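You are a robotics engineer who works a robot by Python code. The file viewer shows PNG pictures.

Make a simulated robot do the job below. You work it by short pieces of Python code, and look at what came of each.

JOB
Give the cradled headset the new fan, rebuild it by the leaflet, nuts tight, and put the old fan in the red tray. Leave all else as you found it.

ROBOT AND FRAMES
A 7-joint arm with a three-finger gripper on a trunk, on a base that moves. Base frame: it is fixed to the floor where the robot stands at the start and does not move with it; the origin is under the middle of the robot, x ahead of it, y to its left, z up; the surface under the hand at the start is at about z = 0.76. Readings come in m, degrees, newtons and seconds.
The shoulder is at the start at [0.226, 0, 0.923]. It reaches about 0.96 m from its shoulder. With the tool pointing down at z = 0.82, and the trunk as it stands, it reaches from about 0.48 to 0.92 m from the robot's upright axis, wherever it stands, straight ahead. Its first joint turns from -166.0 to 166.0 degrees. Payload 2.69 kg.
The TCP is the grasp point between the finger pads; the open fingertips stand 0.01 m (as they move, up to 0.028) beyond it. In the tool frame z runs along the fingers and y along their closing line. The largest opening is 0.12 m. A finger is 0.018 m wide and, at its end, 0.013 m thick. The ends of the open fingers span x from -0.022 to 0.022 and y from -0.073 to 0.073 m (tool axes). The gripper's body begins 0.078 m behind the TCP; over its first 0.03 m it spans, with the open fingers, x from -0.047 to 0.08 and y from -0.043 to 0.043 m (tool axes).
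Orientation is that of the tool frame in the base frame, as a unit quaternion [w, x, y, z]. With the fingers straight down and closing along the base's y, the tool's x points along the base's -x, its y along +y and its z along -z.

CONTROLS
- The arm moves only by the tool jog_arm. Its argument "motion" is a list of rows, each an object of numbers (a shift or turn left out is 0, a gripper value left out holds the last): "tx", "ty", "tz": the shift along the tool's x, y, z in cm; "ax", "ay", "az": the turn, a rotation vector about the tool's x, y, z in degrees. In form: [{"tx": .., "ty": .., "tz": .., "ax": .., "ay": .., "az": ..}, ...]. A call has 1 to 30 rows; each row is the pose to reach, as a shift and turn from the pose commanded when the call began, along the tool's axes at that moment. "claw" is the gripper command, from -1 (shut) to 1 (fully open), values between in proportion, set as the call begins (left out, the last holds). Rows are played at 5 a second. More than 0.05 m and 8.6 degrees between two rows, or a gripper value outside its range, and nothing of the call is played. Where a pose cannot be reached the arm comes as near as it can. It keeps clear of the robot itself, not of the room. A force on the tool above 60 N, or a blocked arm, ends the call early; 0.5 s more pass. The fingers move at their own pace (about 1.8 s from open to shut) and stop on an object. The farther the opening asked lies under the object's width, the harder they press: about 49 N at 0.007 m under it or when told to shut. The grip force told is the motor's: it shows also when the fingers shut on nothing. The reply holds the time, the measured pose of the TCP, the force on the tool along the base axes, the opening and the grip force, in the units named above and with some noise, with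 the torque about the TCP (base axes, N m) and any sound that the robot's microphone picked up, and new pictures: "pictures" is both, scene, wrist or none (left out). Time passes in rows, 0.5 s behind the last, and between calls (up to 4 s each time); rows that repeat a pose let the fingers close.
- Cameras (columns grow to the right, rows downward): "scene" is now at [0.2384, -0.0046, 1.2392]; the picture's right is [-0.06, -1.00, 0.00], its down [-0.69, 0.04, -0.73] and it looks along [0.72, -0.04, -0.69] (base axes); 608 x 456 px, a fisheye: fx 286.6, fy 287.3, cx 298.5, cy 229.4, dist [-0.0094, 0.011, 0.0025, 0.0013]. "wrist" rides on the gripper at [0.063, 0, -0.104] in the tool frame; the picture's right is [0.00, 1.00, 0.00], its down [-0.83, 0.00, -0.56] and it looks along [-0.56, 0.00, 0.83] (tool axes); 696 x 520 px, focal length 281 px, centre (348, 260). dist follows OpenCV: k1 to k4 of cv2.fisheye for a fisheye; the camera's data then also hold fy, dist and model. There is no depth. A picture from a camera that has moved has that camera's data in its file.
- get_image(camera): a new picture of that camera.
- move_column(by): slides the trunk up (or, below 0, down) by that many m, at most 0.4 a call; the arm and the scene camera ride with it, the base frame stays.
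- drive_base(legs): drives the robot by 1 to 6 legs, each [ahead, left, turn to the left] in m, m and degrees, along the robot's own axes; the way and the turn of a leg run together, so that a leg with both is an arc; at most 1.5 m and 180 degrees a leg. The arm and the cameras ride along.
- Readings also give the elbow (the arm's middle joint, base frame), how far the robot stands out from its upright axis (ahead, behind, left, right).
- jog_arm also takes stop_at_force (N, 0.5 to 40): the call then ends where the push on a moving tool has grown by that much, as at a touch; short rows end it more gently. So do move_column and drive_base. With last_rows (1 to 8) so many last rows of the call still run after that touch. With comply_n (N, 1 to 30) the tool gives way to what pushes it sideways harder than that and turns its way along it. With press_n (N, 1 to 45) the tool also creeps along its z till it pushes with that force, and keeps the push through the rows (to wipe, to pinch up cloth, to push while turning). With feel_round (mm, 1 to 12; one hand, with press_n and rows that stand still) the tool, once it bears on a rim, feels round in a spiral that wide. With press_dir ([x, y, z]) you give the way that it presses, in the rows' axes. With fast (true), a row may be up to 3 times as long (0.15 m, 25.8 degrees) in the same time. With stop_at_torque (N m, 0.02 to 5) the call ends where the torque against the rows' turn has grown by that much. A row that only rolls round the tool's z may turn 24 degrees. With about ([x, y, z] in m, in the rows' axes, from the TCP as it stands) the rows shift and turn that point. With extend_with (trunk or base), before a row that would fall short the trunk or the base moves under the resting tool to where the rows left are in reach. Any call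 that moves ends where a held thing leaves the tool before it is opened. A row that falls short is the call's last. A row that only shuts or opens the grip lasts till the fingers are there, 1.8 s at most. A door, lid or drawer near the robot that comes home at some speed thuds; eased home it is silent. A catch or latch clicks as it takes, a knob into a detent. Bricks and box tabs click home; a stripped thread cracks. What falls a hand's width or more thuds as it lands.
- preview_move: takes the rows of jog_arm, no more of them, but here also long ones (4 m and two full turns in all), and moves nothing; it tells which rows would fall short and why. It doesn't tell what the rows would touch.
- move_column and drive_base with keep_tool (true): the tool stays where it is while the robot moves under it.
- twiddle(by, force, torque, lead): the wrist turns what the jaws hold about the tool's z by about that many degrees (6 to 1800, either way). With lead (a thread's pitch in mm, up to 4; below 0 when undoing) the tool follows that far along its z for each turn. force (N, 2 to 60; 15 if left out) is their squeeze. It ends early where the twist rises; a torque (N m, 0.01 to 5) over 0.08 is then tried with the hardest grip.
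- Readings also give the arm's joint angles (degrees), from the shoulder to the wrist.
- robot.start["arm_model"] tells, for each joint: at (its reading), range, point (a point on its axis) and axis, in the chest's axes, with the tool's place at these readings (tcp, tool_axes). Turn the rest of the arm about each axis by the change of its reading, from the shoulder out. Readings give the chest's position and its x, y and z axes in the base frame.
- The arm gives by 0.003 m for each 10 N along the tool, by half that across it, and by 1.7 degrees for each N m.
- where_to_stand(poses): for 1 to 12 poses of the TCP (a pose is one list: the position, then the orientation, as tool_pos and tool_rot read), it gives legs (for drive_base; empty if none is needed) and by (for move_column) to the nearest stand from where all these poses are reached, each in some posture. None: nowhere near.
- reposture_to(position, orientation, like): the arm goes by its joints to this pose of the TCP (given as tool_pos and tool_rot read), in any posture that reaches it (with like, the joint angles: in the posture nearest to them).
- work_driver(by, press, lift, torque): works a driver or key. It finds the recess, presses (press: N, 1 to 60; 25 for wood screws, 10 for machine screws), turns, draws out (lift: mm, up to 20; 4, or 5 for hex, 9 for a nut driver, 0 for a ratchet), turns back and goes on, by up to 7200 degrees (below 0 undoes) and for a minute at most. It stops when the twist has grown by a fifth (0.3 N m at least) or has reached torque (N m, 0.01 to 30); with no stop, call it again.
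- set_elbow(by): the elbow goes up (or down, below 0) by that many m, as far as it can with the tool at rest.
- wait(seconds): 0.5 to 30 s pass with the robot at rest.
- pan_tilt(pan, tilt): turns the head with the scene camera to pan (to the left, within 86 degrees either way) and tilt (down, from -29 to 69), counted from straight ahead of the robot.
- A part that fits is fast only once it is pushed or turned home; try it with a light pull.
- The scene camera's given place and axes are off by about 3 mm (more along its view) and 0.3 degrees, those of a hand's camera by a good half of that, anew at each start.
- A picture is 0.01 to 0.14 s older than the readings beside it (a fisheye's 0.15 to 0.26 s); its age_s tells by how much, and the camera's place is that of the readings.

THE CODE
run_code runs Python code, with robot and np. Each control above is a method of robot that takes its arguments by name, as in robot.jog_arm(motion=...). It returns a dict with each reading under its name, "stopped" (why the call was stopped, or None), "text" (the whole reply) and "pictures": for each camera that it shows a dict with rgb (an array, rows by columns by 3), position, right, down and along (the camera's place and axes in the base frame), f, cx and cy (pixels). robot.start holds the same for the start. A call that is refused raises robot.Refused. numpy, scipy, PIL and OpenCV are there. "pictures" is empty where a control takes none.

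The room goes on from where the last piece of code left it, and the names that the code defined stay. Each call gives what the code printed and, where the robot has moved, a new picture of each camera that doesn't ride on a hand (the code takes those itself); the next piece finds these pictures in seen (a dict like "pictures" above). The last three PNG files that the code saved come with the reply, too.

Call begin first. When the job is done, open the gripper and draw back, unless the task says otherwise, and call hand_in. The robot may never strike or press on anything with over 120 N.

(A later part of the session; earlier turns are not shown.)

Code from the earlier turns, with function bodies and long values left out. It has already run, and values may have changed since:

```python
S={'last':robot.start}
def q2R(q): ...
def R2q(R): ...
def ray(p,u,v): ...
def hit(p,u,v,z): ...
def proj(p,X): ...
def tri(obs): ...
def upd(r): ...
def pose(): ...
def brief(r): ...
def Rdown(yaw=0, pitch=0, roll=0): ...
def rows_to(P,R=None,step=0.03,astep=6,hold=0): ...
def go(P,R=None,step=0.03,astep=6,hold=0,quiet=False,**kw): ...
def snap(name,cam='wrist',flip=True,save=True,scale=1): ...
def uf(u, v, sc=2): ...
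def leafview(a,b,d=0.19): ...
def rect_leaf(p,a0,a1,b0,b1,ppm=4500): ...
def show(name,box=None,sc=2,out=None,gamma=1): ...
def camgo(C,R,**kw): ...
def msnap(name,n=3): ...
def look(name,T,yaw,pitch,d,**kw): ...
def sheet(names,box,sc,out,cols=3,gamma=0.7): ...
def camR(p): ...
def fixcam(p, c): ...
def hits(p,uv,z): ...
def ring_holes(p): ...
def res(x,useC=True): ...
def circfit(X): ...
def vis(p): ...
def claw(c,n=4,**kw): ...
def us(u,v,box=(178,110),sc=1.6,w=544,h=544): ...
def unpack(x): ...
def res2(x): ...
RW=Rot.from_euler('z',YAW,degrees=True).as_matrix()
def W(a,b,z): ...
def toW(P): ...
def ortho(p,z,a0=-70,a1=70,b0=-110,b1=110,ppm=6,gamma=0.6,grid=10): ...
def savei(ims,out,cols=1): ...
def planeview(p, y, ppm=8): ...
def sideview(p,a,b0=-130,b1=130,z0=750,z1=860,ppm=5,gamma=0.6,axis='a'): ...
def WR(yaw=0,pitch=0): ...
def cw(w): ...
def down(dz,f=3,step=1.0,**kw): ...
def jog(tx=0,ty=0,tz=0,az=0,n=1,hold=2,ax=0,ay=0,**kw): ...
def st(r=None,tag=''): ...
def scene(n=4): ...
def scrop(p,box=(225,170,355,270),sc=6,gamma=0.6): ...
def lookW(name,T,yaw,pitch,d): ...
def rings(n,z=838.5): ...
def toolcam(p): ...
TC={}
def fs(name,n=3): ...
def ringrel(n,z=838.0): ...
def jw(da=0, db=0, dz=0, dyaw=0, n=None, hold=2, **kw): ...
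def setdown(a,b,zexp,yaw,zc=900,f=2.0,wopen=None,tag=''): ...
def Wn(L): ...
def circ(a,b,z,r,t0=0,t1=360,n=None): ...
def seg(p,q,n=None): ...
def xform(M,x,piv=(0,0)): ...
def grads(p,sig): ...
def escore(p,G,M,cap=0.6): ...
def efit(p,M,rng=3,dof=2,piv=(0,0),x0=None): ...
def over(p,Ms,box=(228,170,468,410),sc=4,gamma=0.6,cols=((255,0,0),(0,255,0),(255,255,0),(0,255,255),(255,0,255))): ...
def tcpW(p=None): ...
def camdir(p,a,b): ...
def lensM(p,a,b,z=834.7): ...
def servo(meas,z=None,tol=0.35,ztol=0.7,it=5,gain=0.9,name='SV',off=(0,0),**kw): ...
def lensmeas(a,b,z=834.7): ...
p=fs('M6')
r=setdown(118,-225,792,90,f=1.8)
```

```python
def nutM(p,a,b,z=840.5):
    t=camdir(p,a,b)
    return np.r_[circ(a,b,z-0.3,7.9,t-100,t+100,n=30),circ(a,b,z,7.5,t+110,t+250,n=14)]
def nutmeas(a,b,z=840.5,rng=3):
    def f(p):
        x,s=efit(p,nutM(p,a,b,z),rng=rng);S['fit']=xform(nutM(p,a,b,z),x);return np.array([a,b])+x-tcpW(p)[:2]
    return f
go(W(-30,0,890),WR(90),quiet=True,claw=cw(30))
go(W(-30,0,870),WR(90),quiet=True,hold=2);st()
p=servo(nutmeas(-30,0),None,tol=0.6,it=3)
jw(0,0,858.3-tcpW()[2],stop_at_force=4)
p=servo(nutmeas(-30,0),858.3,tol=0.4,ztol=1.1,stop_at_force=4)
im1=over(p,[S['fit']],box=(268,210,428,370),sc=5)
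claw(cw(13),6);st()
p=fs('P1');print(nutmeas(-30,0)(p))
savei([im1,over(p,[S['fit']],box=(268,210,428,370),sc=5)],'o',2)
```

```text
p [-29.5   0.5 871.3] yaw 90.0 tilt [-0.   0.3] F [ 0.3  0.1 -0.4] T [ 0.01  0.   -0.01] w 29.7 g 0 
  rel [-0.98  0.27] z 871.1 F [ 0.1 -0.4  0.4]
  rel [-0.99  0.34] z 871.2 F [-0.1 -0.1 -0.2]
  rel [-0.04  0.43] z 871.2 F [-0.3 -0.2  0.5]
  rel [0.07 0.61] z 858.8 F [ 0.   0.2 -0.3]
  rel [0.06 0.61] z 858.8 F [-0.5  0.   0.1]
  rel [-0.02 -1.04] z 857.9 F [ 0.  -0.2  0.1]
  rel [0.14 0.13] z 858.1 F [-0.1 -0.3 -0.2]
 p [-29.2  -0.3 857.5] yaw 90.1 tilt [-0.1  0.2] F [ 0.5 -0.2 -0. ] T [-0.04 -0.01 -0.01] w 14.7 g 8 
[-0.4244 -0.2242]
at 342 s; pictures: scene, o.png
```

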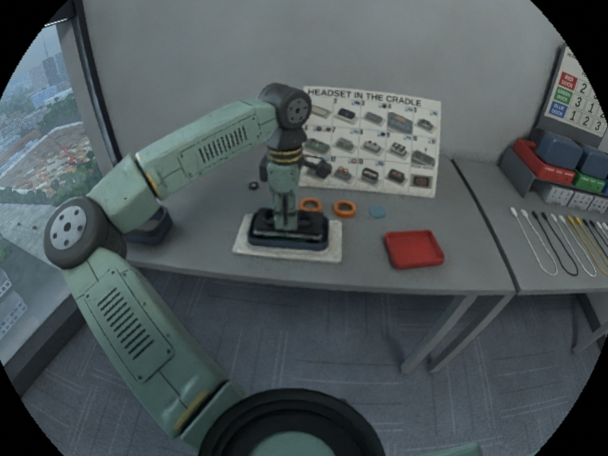

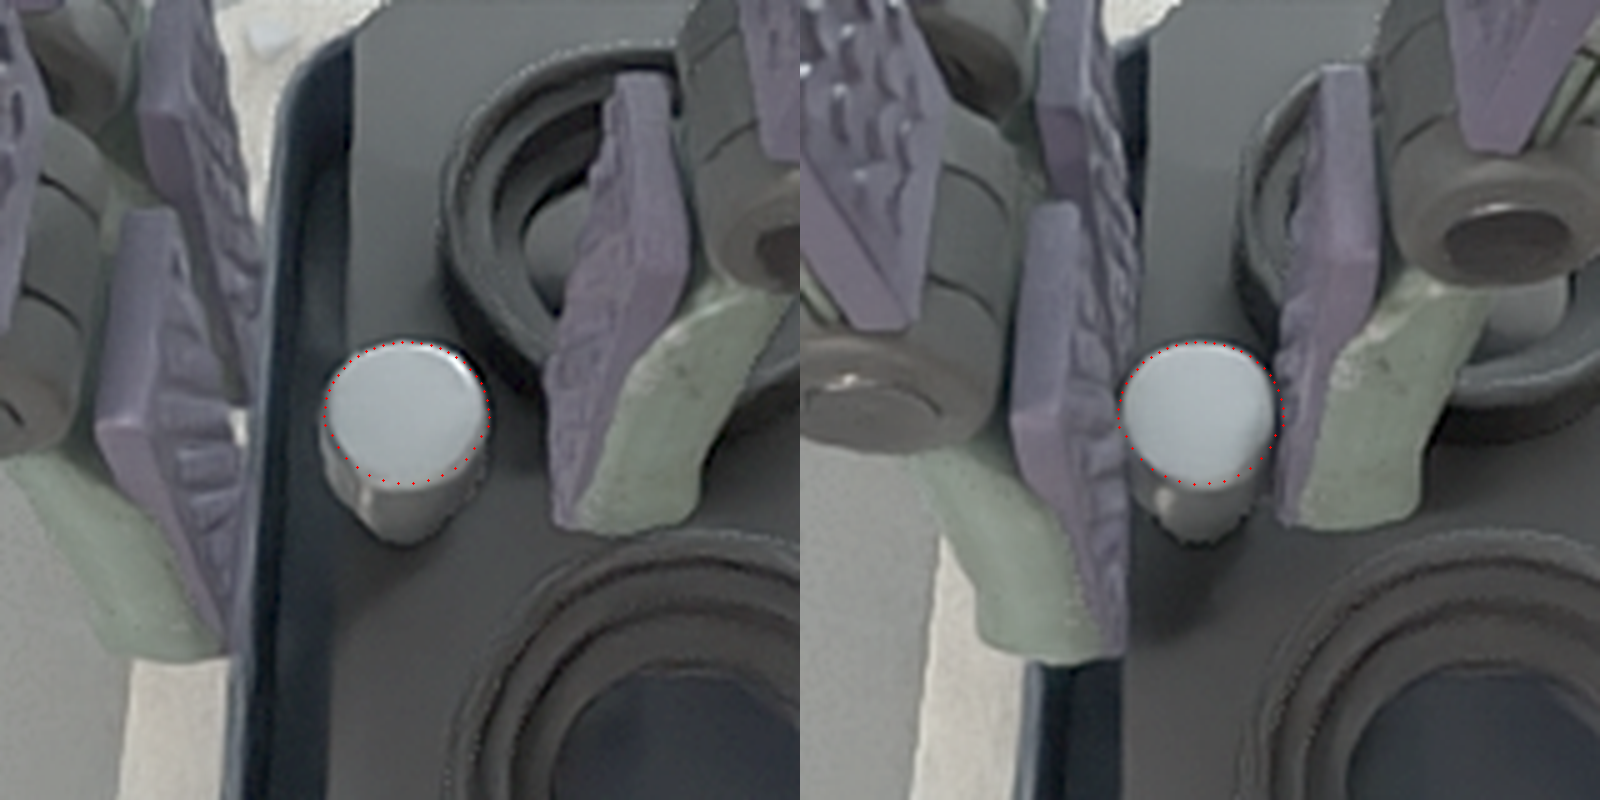

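```python
claw(cw(8),4);st()
log=[]
for i in range(14):
    r=jw(dyaw=1.0 if i<6 else 4,hold=1);st()
```

```text
p [-29.2  -0.3 857.4] yaw 90.1 tilt [-0.1  0.2] F [ 0.4  0.2 -0.1] T [-0.    0.01  0.04] w 14.7 g 43 
 p [-29.2  -0.3 857.4] yaw 91.0 tilt [0.1 0.2] F [0.1 0.5 0.4] T [-0.01  0.01 -0.03] w 14.3 g 43 
 p [-29.2  -0.3 857.4] yaw 92.0 tilt [-0.   0.2] F [-0.1 -0.2  0.1] T [ 0.    0.   -0.07] w 14.3 g 42 
 p [-29.2  -0.3 857.4] yaw 93.0 tilt [-0.   0.2] F [ 0.6 -0.1 -0.3] T [-0.02  0.02 -0.08] w 14.3 g 42 
 p [-29.2  -0.3 857.4] yaw 93.9 tilt [-0.1  0.2] F [ 0.2 -0.2  0. ] T [ 0.01  0.01 -0.06] w 14.3 g 42 
 p [-29.2  -0.3 857.4] yaw 94.9 tilt [-0.   0.2] F [-0.3  0.6  0.4] T [ 0.05  0.03 -0.03] w 14.3 g 42 
 p [-29.2  -0.3 857.4] yaw 95.8 tilt [-0.   0.2] F [-0.4 -0.9 -0.3] T [ 0.01  0.05 -0.07] w 14.3 g 42 
 p [-29.1  -0.2 857.4] yaw 99.9 tilt [-0.   0.2] F [ 0.6 -0.5 -0.7] T [-0.01  0.02 -0.05] w 14.3 g 43 
 p [-29.2  -0.2 857.4] yaw 103.9 tilt [-0.1  0.2] F [ 1.  -0.9  0.4] T [ 0.01  0.02 -0.07] w 14.3 g 43 
 p [-29.2  -0.1 857.4] yaw 108.0 tilt [-0.1  0.2] F [-0.4  0.1  0.8] T [-0.02 -0.   -0.05] w 14.3 g 43 
 p [-29.2  -0.1 857.4] yaw 111.9 tilt [-0.   0.2] F [0.6 1.1 0.6] T [ 0.02  0.01 -0.05] w 14.3 g 42 
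 p [-29.2  -0.1 857.4] yaw 115.9 tilt [-0.   0.2] F [ 0.6 -0.8  0. ] T [ 0.02 -0.02 -0.05] w 14.3 g 43 
 p [-29.2  -0.  857.4] yaw 119.9 tilt [-0.1  0.2] F [0.7 0.  0.6] T [ 0.01  0.01 -0.02] w 14.3 g 43 
 p [-29.2  -0.  857.4] yaw 123.9 tilt [-0.1  0.2] F [ 0.4 -0.   0. ] T [-0.02 -0.01 -0.06] w 14.3 g 43 
 p [-29.2  -0.  857.4] yaw 127.8 tilt [-0.1  0.1] F [0.1 0.9 0.4] T [ 0.06  0.03 -0.04] w 14.3 g 42
at 350 s; pictures: scene
```

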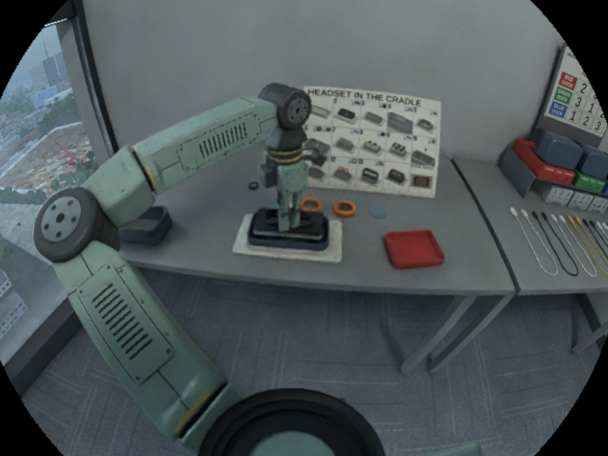

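```python
def tq(n=6):
    v=[]
    for i in range(n):
        r=upd(robot.wait(seconds=0.5));v.append(r['wrist_torque'][2])
    return np.mean(v)
def yawW():
    R=RW.T@pose()[1];return np.degrees(np.arctan2(-R[0,1],R[1,1]))
print(yawW(),tq())
for i in range(6):
    r=jw(dyaw=18,hold=1);t=tq();st(tag='%.3f'%t)
print(S['last']['joint angles'])
```

```text
127.7719556045555 0.011666666666666667
-0.002 p [-29.4   0.1 857.5] yaw 145.9 tilt [-0.1  0.2] F [ 0.4 -0.1  0. ] T [-0.02 -0.03  0.  ] w 14.3 g 42 
0.008 p [-29.6   0.1 857.5] yaw 164.0 tilt [0. 0.] F [-0.3 -0.1  0.4] T [0.02 0.   0.03] w 14.3 g 42 
0.017 p [-29.2  -0.1 857.5] yaw -177.7 tilt [0.1 0.1] F [0.8 0.7 0. ] T [0.02 0.   0.01] w 14.3 g 43 
0.010 p [-29.3  -0.1 857.6] yaw -160.1 tilt [-0.1  0.1] F [-0.1  0.2  0.3] T [ 0.   -0.03  0.  ] w 14.3 g 42 
0.025 p [-29.5  -0.2 857.6] yaw -142.0 tilt [-0.2  0.1] F [-0.6 -0.   0.1] T [ 0.02 -0.03 -0.03] w 14.3 g 43 
0.007 p [-29.6  -0.1 857.6] yaw -123.9 tilt [-0.1  0.1] F [ 0.2 -0.1  2.5] T [-0.    0.01  0.03] w 14.3 g 42 
[-55.3, 110.3, 79.8, 104.9, 67.7, 94.2, -99.0]
at 377 s; pictures: scene
```

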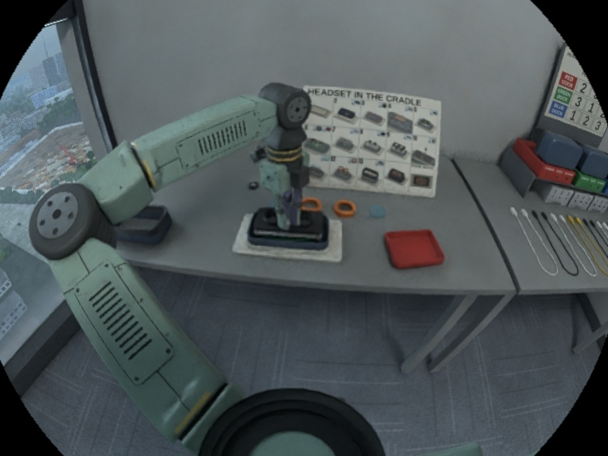

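```python
claw(cw(26),4)
jog(az=146,n=8,hold=2);st()
p=fs('P2');print(nutmeas(-30,0)(p),tcpW())
r=upd(robot.twiddle(by=-720,force=15,lead=-0.8));print(r['text']);st()
p=fs('P3');print(nutmeas(-30,0,842.3)(p),tcpW())
savei([over(TC['P2'],[],box=(268,210,428,370),sc=5),over(p,[S['fit']],box=(268,210,428,370),sc=5)],'o',2)
```

```text
p [-28.9   0.3 859.2] yaw 90.1 tilt [ 0.  -0.2] F [-0.2  0.8 -0. ] T [ 0.04 -0.   -0.02] w 26.1 g 0 
[0.0323 0.4994] [-28.9933   0.3167 858.9   ]
time: 426.9
tool_pos: [0.6908, -0.008, 0.8601]
tool_rot: [-0.002, 0.761, 0.649, -0.004]
contact_force: [-0.3, 0.1, 0.1]
mean force: [-0.04, -0.15, 0.07]
wrist_torque: [0.01, 0.04, 0.02]
width: 0.0219
grip_force: 0.2
joint angles: [-55.9, 115.3, 82.1, 103.9, 63.1, 91.3, -131.0]
elbow: [0.4363, 0.2479, 1.0726]
trunk travel left (down, up): [-0.493, 0.12]
robot x, y, heading: [-0.0001, -0.0024, -0.1]
stands out: [0.743, 0.306, 0.324, 0.306]
chest position: [0.1254, -0.0, 0.9154]
chest axes: [[1.0, 0.0, 0.0], [0.0, 1.0, 0.0], [0.0, 0.0, 1.0]]
head pan, tilt: [-3.2, 43.5]
fingers rolled: -720.0
strokes: 5
 p [-28.9  -0.5 860.1] yaw -89.7 tilt [-0.5 -0.2] F [-0.  -0.2  0.1] T [0.   0.04 0.02] w 21.9 g 0 fingers rolled: -720.0 strokes: 5
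[0.4393 0.1644] [-28.8631  -0.4726 860.    ]
at 427 s; pictures: scene, o.png
```

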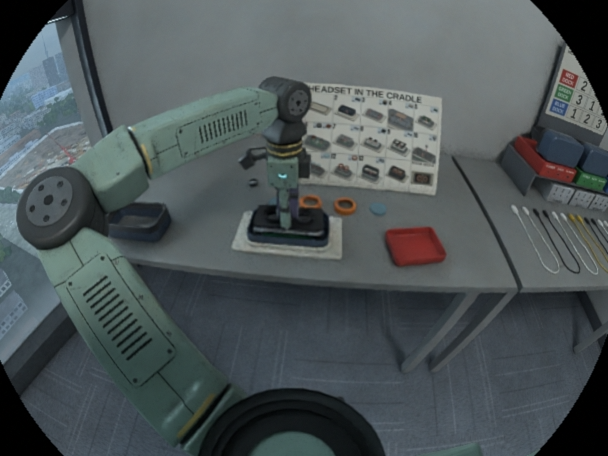

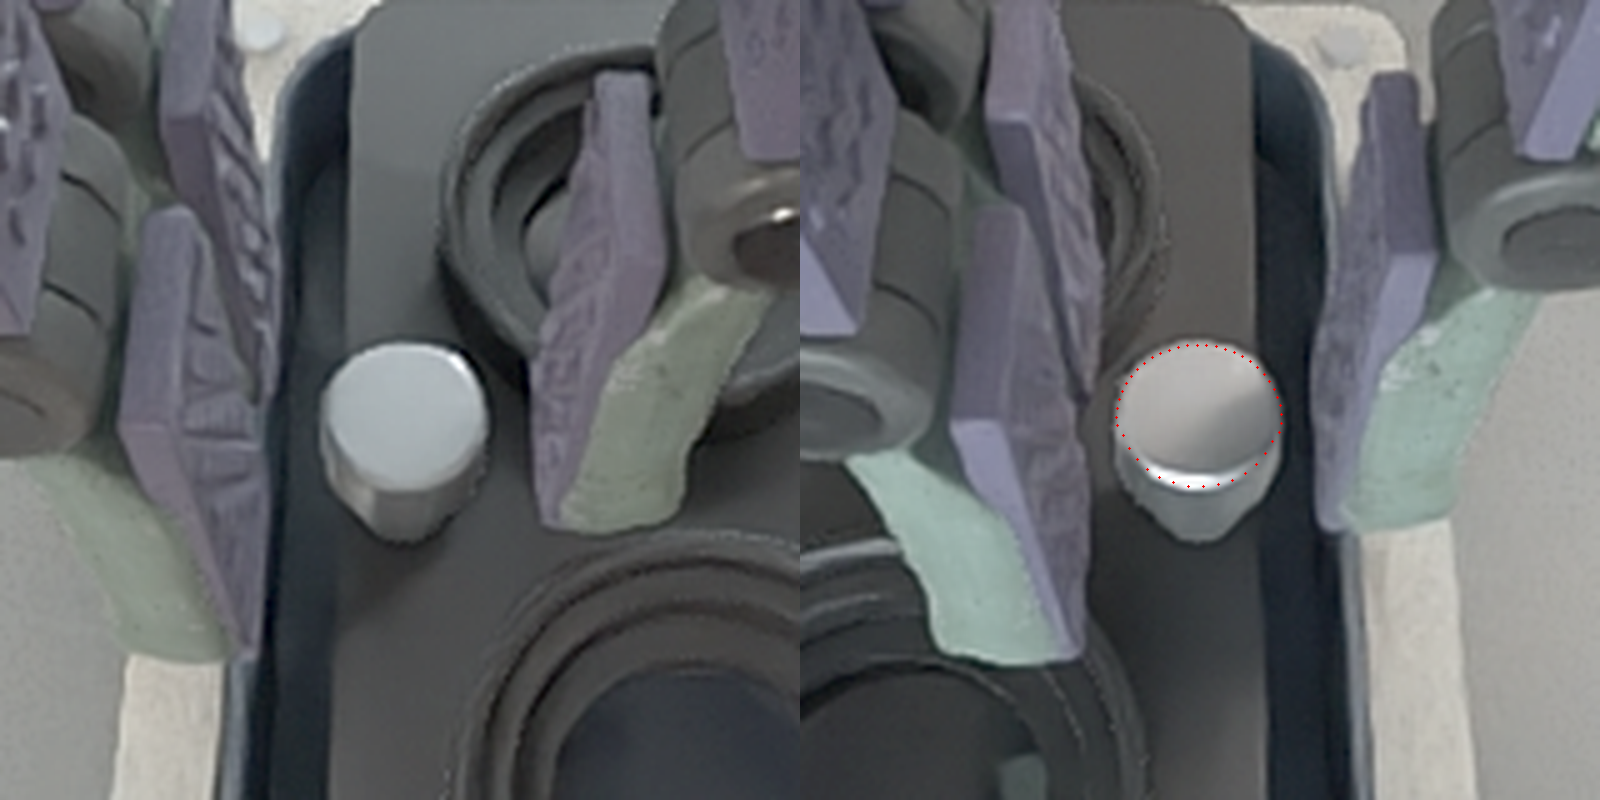

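```python
import datetime;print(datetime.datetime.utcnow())
r=upd(robot.twiddle(by=-1440,force=15,lead=-0.8));st()
p=fs('P4');print(tcpW(),S['last']['joint angles'])
savei([over(p,[],box=(248,190,448,390),sc=5)],'o',2);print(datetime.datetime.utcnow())
```

```text
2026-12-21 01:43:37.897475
 p [-29.8  -0.7 866.7] yaw -69.5 tilt [-0.  -0.8] F [ 0.4  0.7 -0.7] T [-0.    0.03 -0.01] w 14.3 g 49 fingers rolled: -740.0 strokes: 5 stopped: it has come off its thread and is still held
[-29.8335  -0.734  866.6   ] [-56.9, 119.3, 83.8, 103.6, 59.7, 88.2, -149.1]
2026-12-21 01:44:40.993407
at 480 s; pictures: scene, o.png
```

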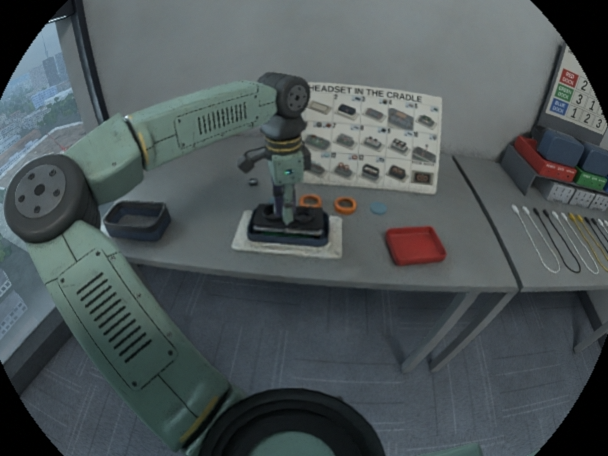

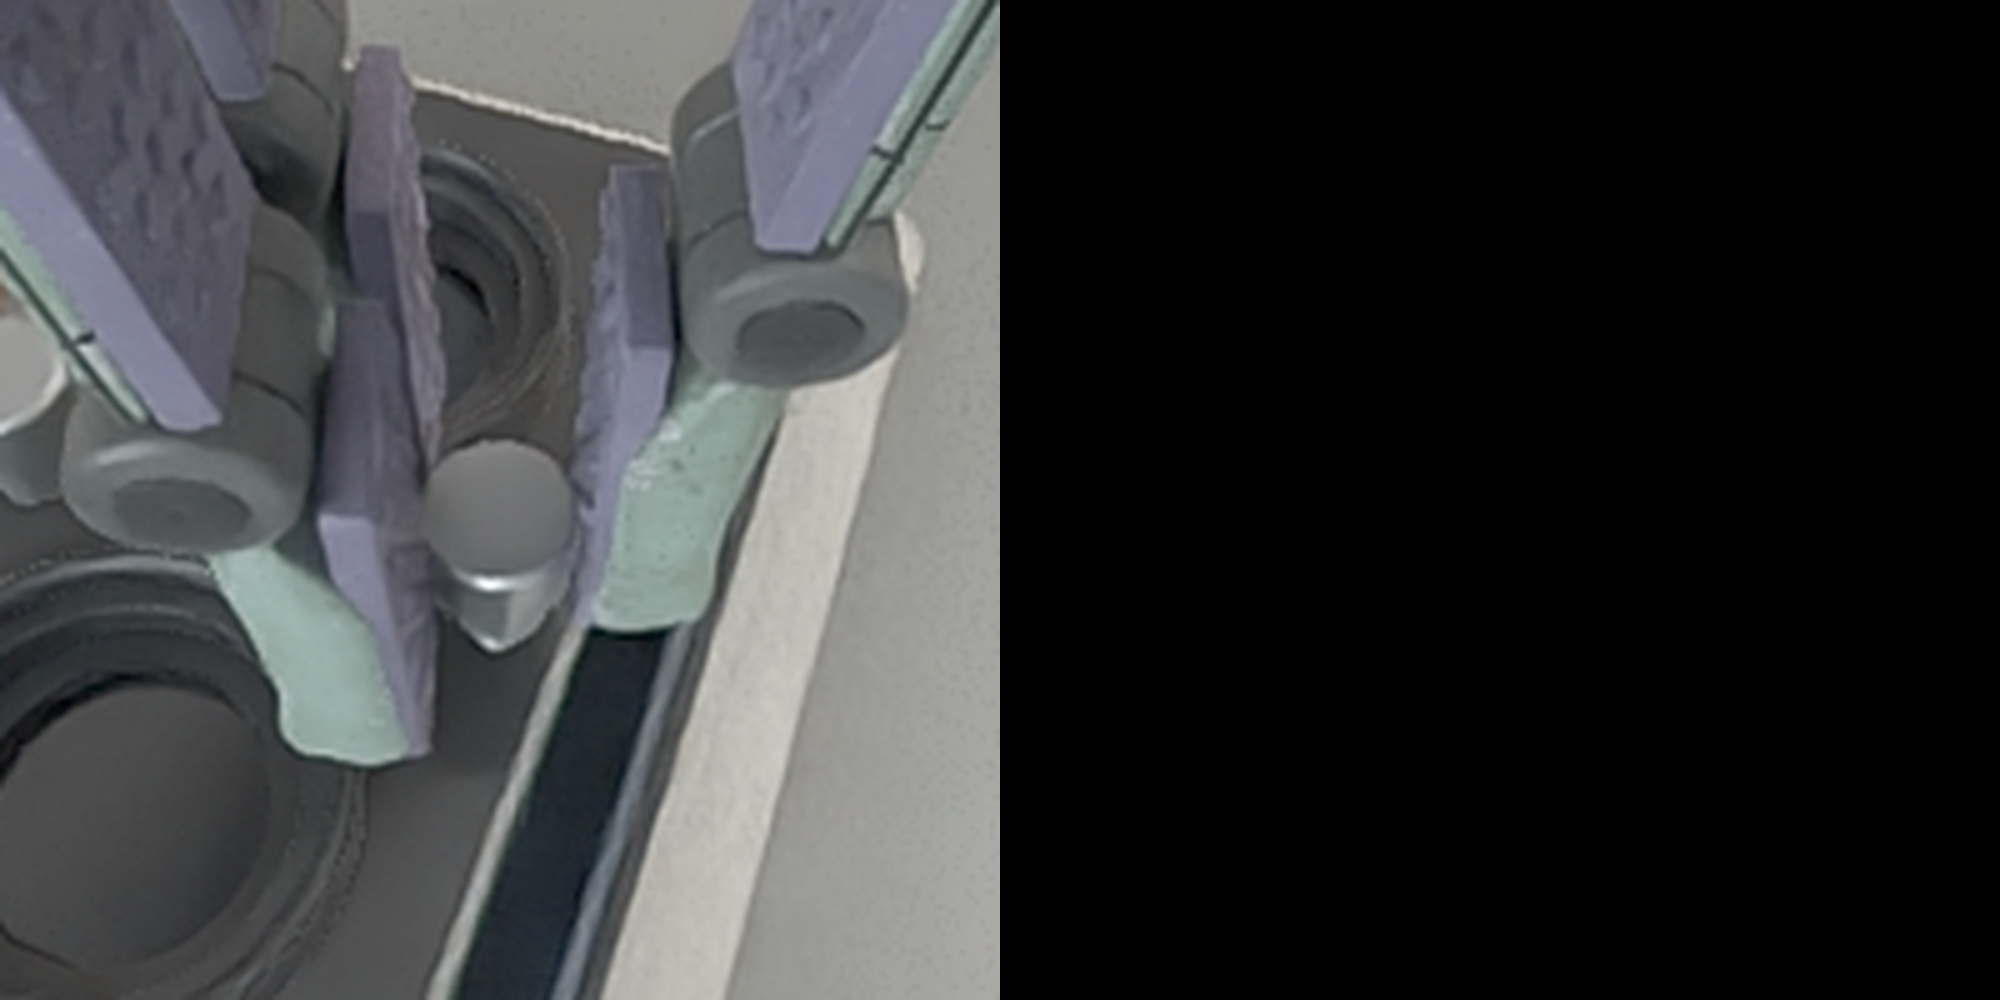

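```python
r=jog(tz=-14,n=8,hold=2,stop_at_force=4);st()
fs('P5')
r=jog(tz=-25,n=4,hold=0)
jog(az=200.5,n=12,hold=1);st()
r=setdown(-45,-182,801,90,f=1.8)
NN_AT=tcpW()
assert r['stopped']
st(upd(robot.wait(seconds=1)))
fs('P6')
claw(cw(13.5),3);claw(cw(30),5);st();fs('P7')
sheet(['P5','P6','P7'],(268,210,428,390),3.6,'sh',gamma=0.6)
```

```text
p [-29.1  -0.2 879. ] yaw -69.5 tilt [-0.  -0.8] F [ 0.2 -0.3  0.2] T [-0.01  0.01  0.  ] w 14.3 g 49 
 p [-30.2   0.1 904. ] yaw 90.3 tilt [-0.  -0.9] F [0.  0.  0.1] T [ 0.01 -0.02  0.03] w 14.3 g 49 
 p [ -45.1 -180.4  799.3] yaw 89.9 tilt [ 0.1 -0.1] F [-0.1 -0.2  0.6] T [-0.01 -0.   -0.01] w 14.3 g 49 stopped in row 18: the force on the tool changed by as much as was asked; the commanded pose now lies on the row's line, as far along as the tool got
 p [ -45.1 -180.4  799.3] yaw 89.9 tilt [ 0.1 -0.1] F [-0.3  0.1  0.3] T [-0.    0.03  0.  ] w 14.3 g 49 
 p [ -45.1 -180.7  799.3] yaw 89.9 tilt [0.1 0.7] F [-0.1  0.  -0. ] T [ 0.01 -0.01  0.02] w 30.4 g 0
at 500 s; pictures: scene, sh.png
```

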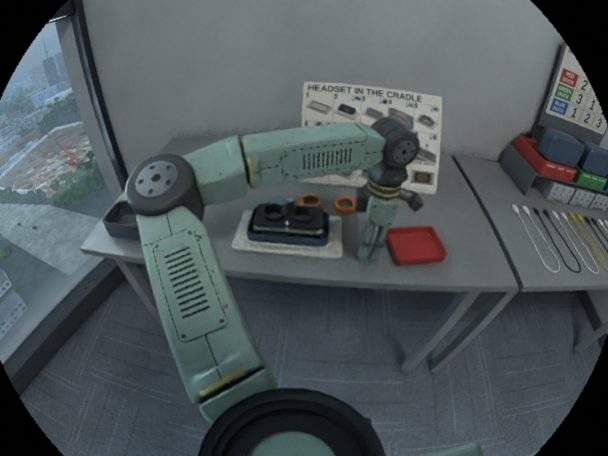

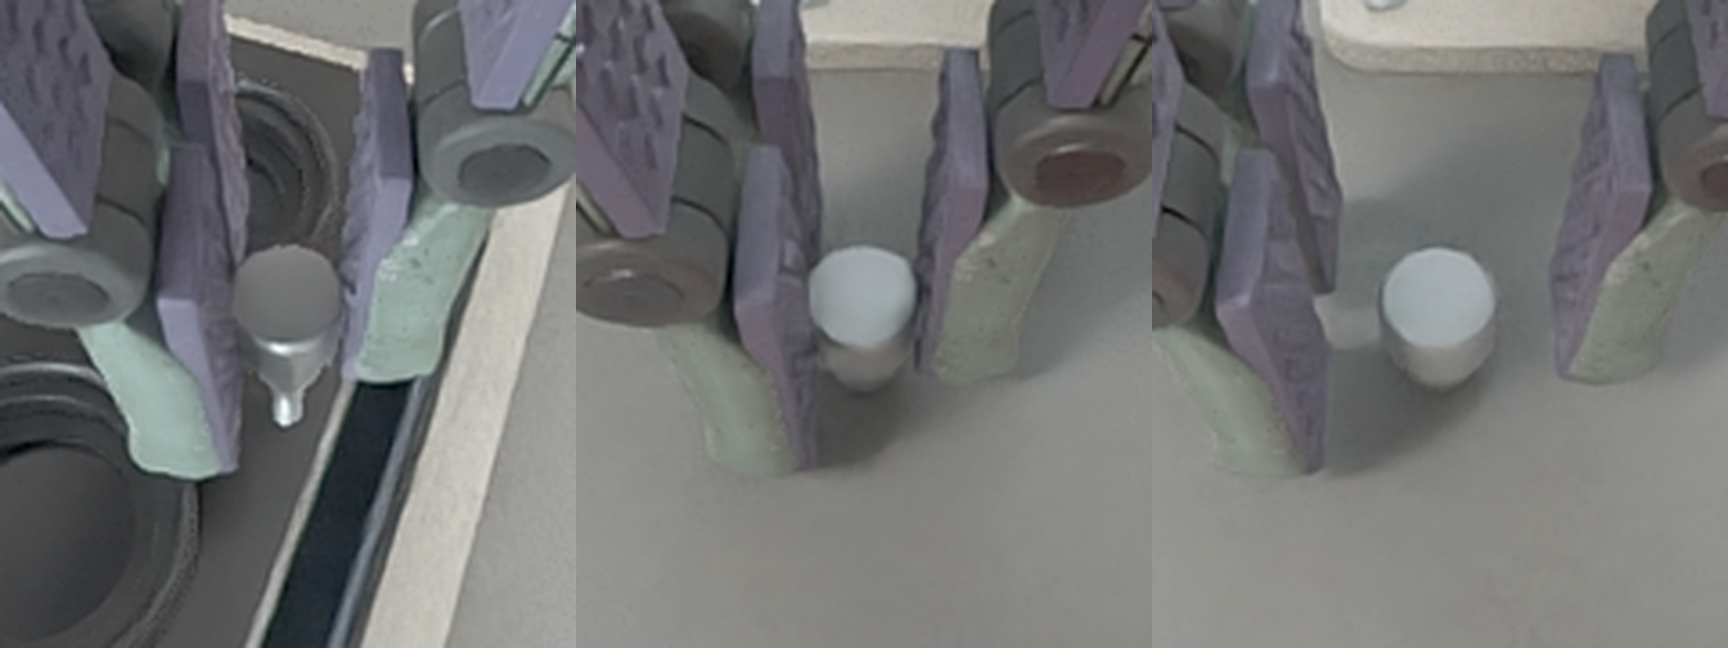

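```python
jog(tz=-95,n=7,hold=0)
go(W(29.5,0,895),WR(90),quiet=True)
go(W(29.5,0,870),WR(90),quiet=True,hold=2);st()
p=servo(nutmeas(29.5,0),None,tol=0.6,it=3,off=(-0.3,0))
jw(0,0,858.3-tcpW()[2],stop_at_force=4)
p=servo(nutmeas(29.5,0),858.3,tol=0.4,ztol=1.1,stop_at_force=4,off=(-0.3,0))
im1=over(p,[S['fit']],box=(268,210,428,370),sc=5)
claw(cw(8),6);st()
t0=tq(8);print('bias',t0)
log=[]
for i in range(30):
    r=jw(dyaw=2.5,hold=0);log.append((round(yawW(),1),r['wrist_torque'][2]))
print(log);st()
savei([im1],'o')
```

```text
p [ 29.9   0.8 871.9] yaw 90.0 tilt [-0.2  0.3] F [-0.1  0.1 -0.7] T [ 0.03 -0.01  0.05] w 30.4 g 0 
  rel [ 1.53 -0.21] z 872.1 F [ 0.  -0.3 -0.2]
  rel [-0.29 -0.77] z 871.4 F [ 0.2 -0.3  0.1]
  rel [0.42 0.78] z 872.2 F [ 0.2  0.6 -0.2]
  rel [ 0.63 -0.4 ] z 857.0 F [-0.   0.1  0.2]
  rel [-0.23  0.48] z 857.9 F [ 0.1 -0.2  0.2]
  rel [-0.23  0.57] z 857.9 F [-0.   0.   0.2]
  rel [ 0.55 -1.27] z 856.3 F [ 0.5  0.  -0. ]
  rel [-0.29  0.05] z 859.1 F [-0.1 -0.1  0.2]
 p [ 30.8   0.9 859. ] yaw 90.0 tilt [-0.2  0.3] F [ 0.2 -0.1  0.2] T [-0.   -0.03 -0.03] w 14.7 g 35 
bias -0.00625
[(np.float64(92.1), -0.07), (np.float64(94.6), -0.03), (np.float64(97.3), -0.07), (np.float64(99.9), -0.01), (np.float64(102.1), -0.07), (np.float64(104.9), -0.05), (np.float64(107.6), -0.03), (np.float64(110.1), -0.01), (np.float64(112.6), -0.06), (np.float64(114.6), -0.04), (np.float64(117.2), -0.09), (np.float64(119.6), -0.03), (np.float64(122.2), -0.03), (np.float64(124.8), -0.02), (np.float64(127.4), -0.03), (np.float64(129.9), -0.06), (np.float64(132.3), -0.01), (np.float64(134.9), -0.06), (np.float64(137.4), -0.01), (np.float64(139.8), 0.01), (np.float64(142.2), -0.04), (np.float64(144.8), -0.04), (np.float64(147.3), -0.03), (np.float64(150.0), -0.03), (np.float64(152.4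), -0.01), (np.float64(154.8), -0.03), (np.float64(157.3), -0.07), (np.float64(159.9), 0.0), (np.float64(162.4), 0.0), (np.float64(164.9), -0.04)]
 p [ 30.5   0.7 859.4] yaw 164.9 tilt [-0.1  0.1] F [-0.3  1.   0.7] T [ 0.07  0.03 -0.04] w 14.7 g 35
at 534 s; pictures: scene, o.png
```

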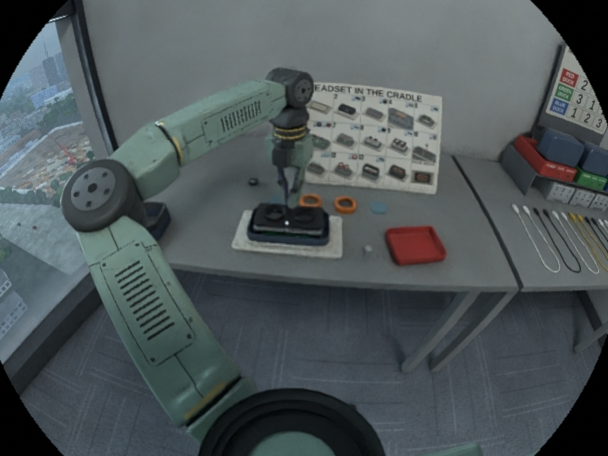

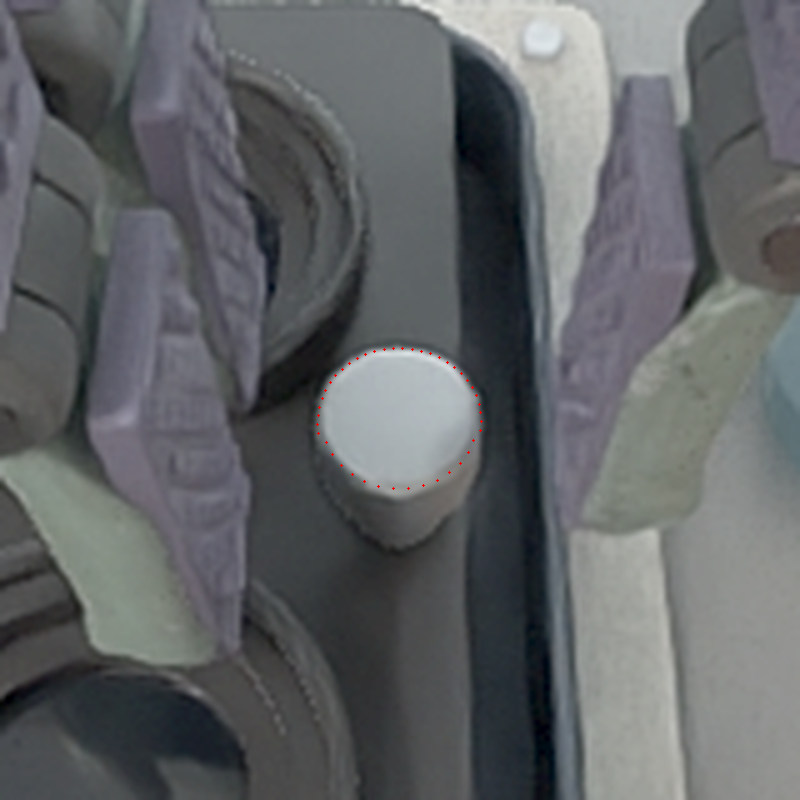

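```python
r=upd(robot.twiddle(by=-1800,force=15,lead=-0.8));st()
p=fs('P8');print(tcpW(),S['last']['joint angles'])
savei([over(p,[],box=(248,190,448,390),sc=4)],'o')
```

```text
p [ 30.4  -1.2 863.1] yaw -64.5 tilt [-0.6 -0.6] F [ 0.3  0.2 -0.2] T [ 0.01 -0.02  0.02] w 22.5 g 0 fingers rolled: -1030.0 strokes: 7
[ 30.3521  -1.2468 863.1   ] [-46.8, 124.1, 95.8, 90.0, 54.9, 85.4, -146.1]
at 604 s; pictures: scene, o.png
```

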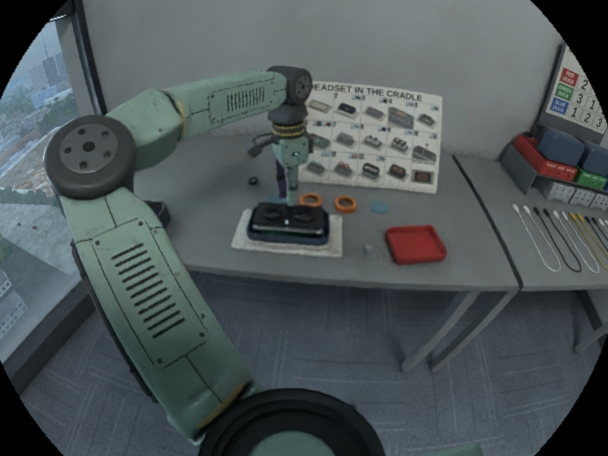

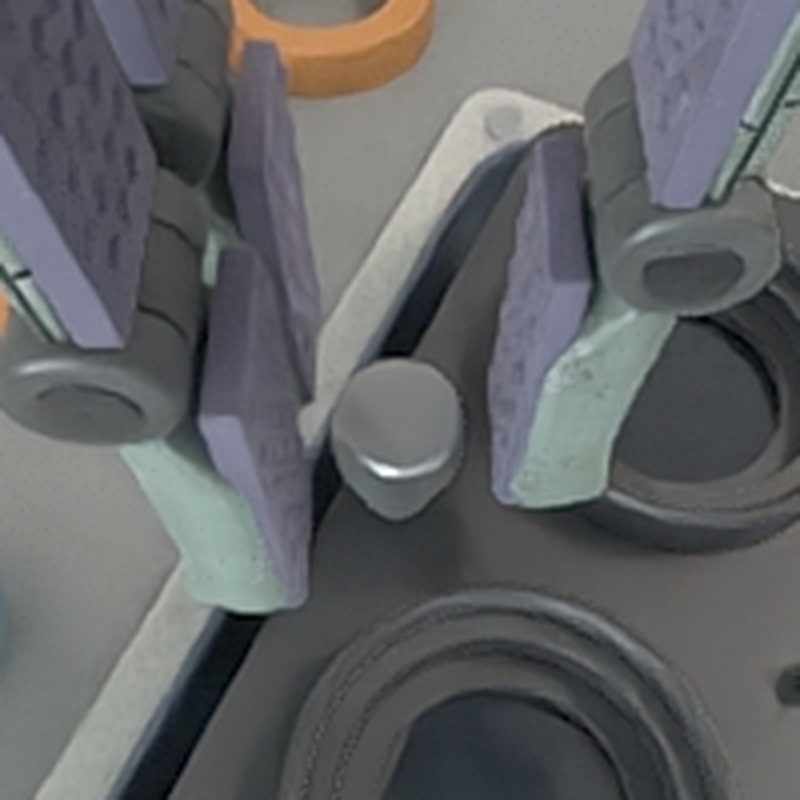

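```python
r=upd(robot.twiddle(by=-1080,force=15,lead=-0.8));st()
p=fs('P8');print(tcpW(),S['last']['joint angles'])
savei([over(p,[],box=(248,190,448,390),sc=4)],'o')
```

```text
p [ 30.2  -1.8 867.7] yaw -64.5 tilt [-0.5 -0.8] F [ 0.3  0.1 -1. ] T [-0.    0.01 -0.02] w 14.8 g 49 fingers rolled: -360.0 strokes: 3 stopped: it has come off its thread and is still held
[ 30.2199  -1.674  867.7   ] [-46.9, 119.8, 90.6, 89.7, 59.4, 89.7, -148.7]
at 632 s; pictures: scene, o.png
```

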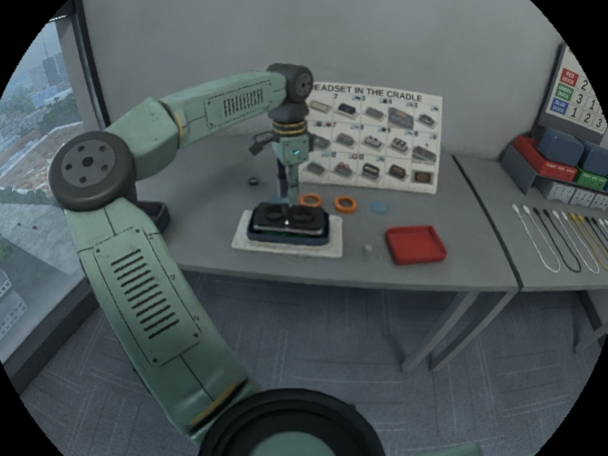

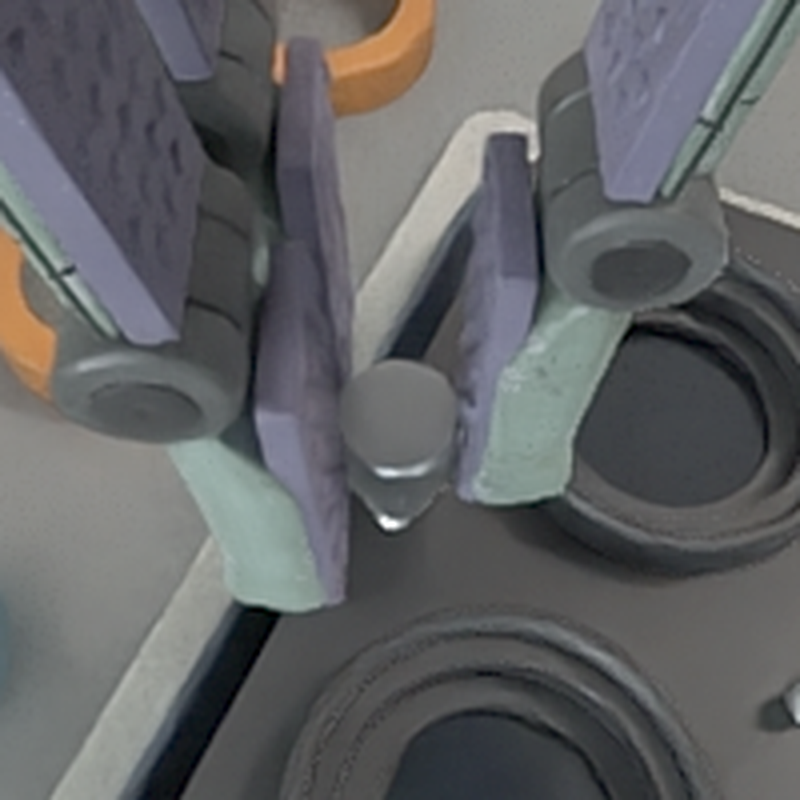

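```python
r=jog(tz=-14,n=8,hold=2,stop_at_force=4);st()
r=jog(tz=-25,n=4,hold=0)
jog(az=205.5,n=12,hold=1);st()
r=setdown(25,-182,801,90,f=1.8)
NF_AT=tcpW()
assert r['stopped']
st(upd(robot.wait(seconds=1)))
claw(cw(13.5),3);claw(cw(30),5);st();fs('P9')
jog(tz=-95,n=7,hold=0)
go(W(0,-80,900),WR(90),quiet=True,claw=1)
lookW('Q1',W(0,0,820),90,0,0.175)
lookW('Q2',W(0,0,820),45,0,0.175)
lookW('Q3',W(0,0,820),0,0,0.175)
go(W(-80,0,850),WR(0,28),quiet=True,hold=1);fs('Q4')
savei([sideview(TC['Q4'],-29.5,-80,80,790,850,9),sideview(TC['Q4'],29.5,-80,80,790,850,9)],'o')
savei([ortho(TC[n],819.5,-50,50,-85,85,ppm=5) for n in ('Q1','Q2','Q3')]+[over(TC['P9'],[],box=(268,210,428,370),sc=3)],'o2',2)
```

```text
p [ 29.9  -1.8 882.8] yaw -64.5 tilt [-0.5 -0.8] F [ 0.3  0.2 -0.6] T [ 0.01  0.   -0.01] w 14.8 g 49 
 p [ 31.2  -0.3 906.2] yaw 90.3 tilt [-0.8 -0.6] F [-0.7 -0.3 -0.4] T [-0.03  0.    0.02] w 14.8 g 49 
 p [  25.1 -180.4  803.4] yaw 89.9 tilt [-0.2  0.1] F [0.1 0.6 0.1] T [-0.02 -0.01  0.02] w 14.8 g 49 stopped in row 15: the force on the tool changed by as much as was asked; the commanded pose now lies on the row's line, as far along as the tool got
 p [  25.1 -180.4  803.4] yaw 89.9 tilt [-0.3  0.2] F [ 0.1 -0.2 -0.1] T [-0.    0.03  0.01] w 14.8 g 48 
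 p [  25.1 -180.4  803.5] yaw 89.9 tilt [-0.3  0.2] F [ 0.1  0.1 -0. ] T [ 0.   -0.01  0.03] w 30.4 g 0
at 662 s; pictures: scene, o.png, o2.png
```

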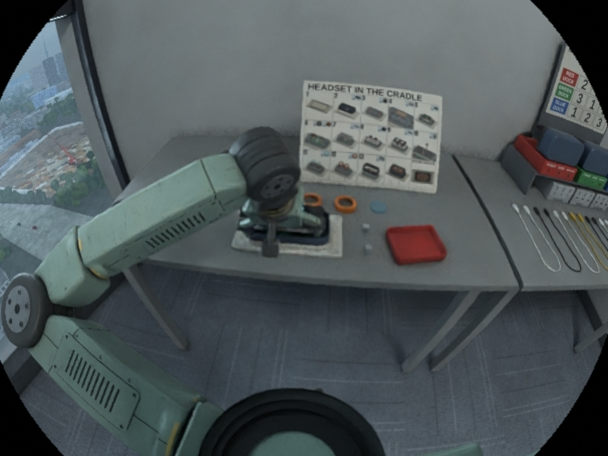

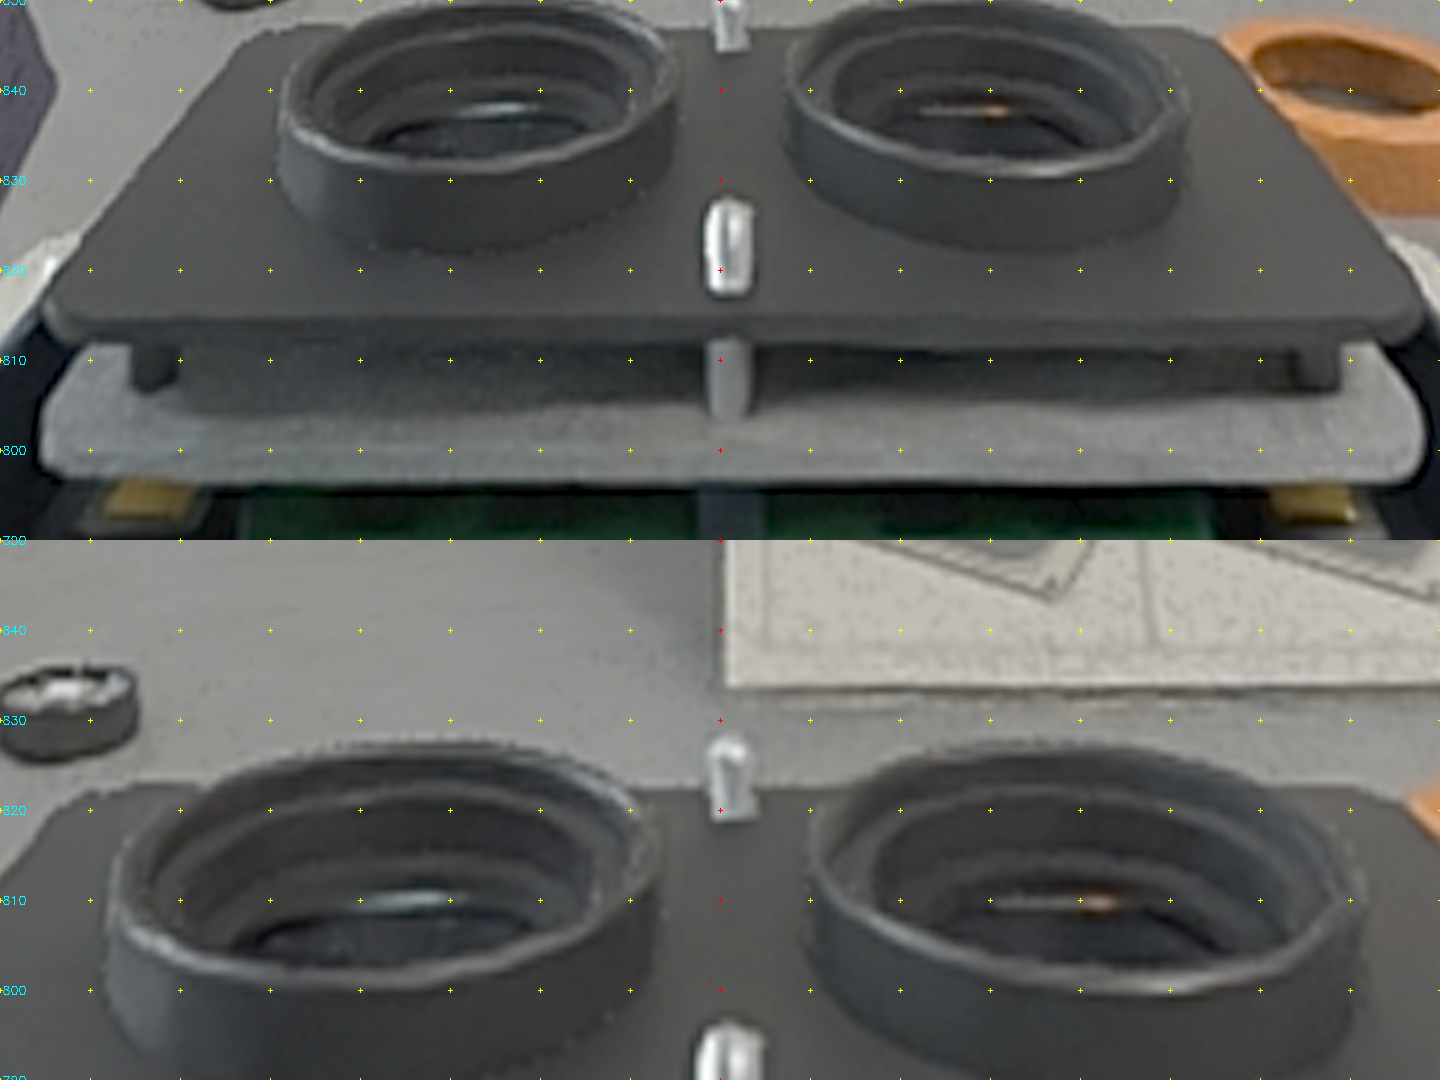

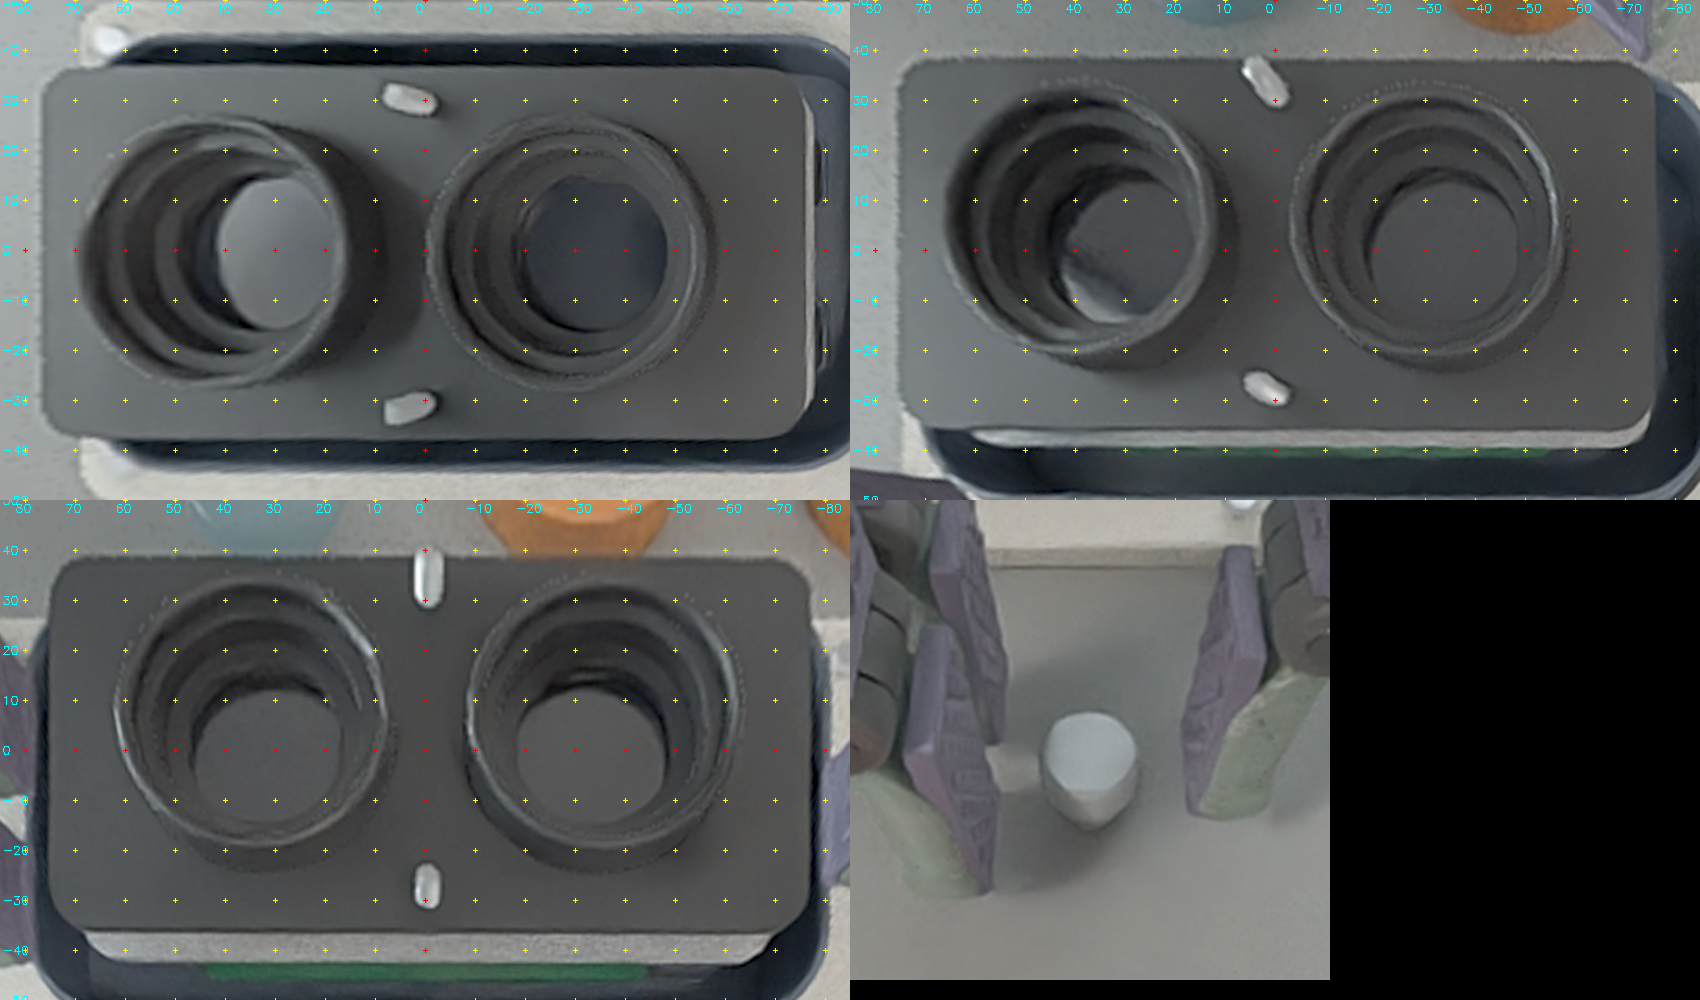

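```python
def rrect(ha,hb,r,z,a=0,b=0,sides='NFLR',corners=True):
    Ms=[]
    if 'N' in sides: Ms.append(seg((a-ha,b-hb+r,z),(a-ha,b+hb-r,z)))
    if 'F' in sides: Ms.append(seg((a+ha,b-hb+r,z),(a+ha,b+hb-r,z)))
    if 'L' in sides: Ms.append(seg((a-ha+r,b+hb,z),(a+ha-r,b+hb,z)))
    if 'R' in sides: Ms.append(seg((a-ha+r,b-hb,z),(a+ha-r,b-hb,z)))
    if corners:
        for sa,sb,t,k in ((1,1,0,'FL'),(-1,1,90,'NL'),(-1,-1,180,'NR'),(1,-1,270,'FR')):
            if k[0] in sides and k[1] in sides: Ms.append(circ(a+sa*(ha-r),b+sb*(hb-r),z,r,t,t+90,n=max(4,int(r))))
    return np.concatenate(Ms)
PLATE=rrect(37,76,8,819.5)
go(W(-60,0,900),WR(30,10),quiet=True)
go(W(0,0,880),WR(90),quiet=True,claw=cw(90))
go(W(0,0,852),WR(90),quiet=True,hold=2);st()
p=fs('U1');x,s=efit(p,PLATE,dof=4);print(x,s)
RIM=rrect(50,91,22,799)
savei([over(p,[xform(PLATE,x),xform(RIM,x)],box=(178,130,518,500),sc=3.5)],'o')
savei([ortho(TC[n],799,-60,60,-100,100,ppm=4.4,gamma=0.5) for n in ('Q1','Q3','N3','U1')],'o2',2)
```

```text
p [  0.8   0.9 851. ] yaw 90.0 tilt [0.2 0.4] F [ 0.1 -0.1 -0.7] T [-0.01  0.01  0.04] w 89.9 g 0 
[ 0.5674 -0.2685 -0.144  -0.5294] 2.575829480980285
at 667 s; pictures: scene, o.png, o2.png
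```

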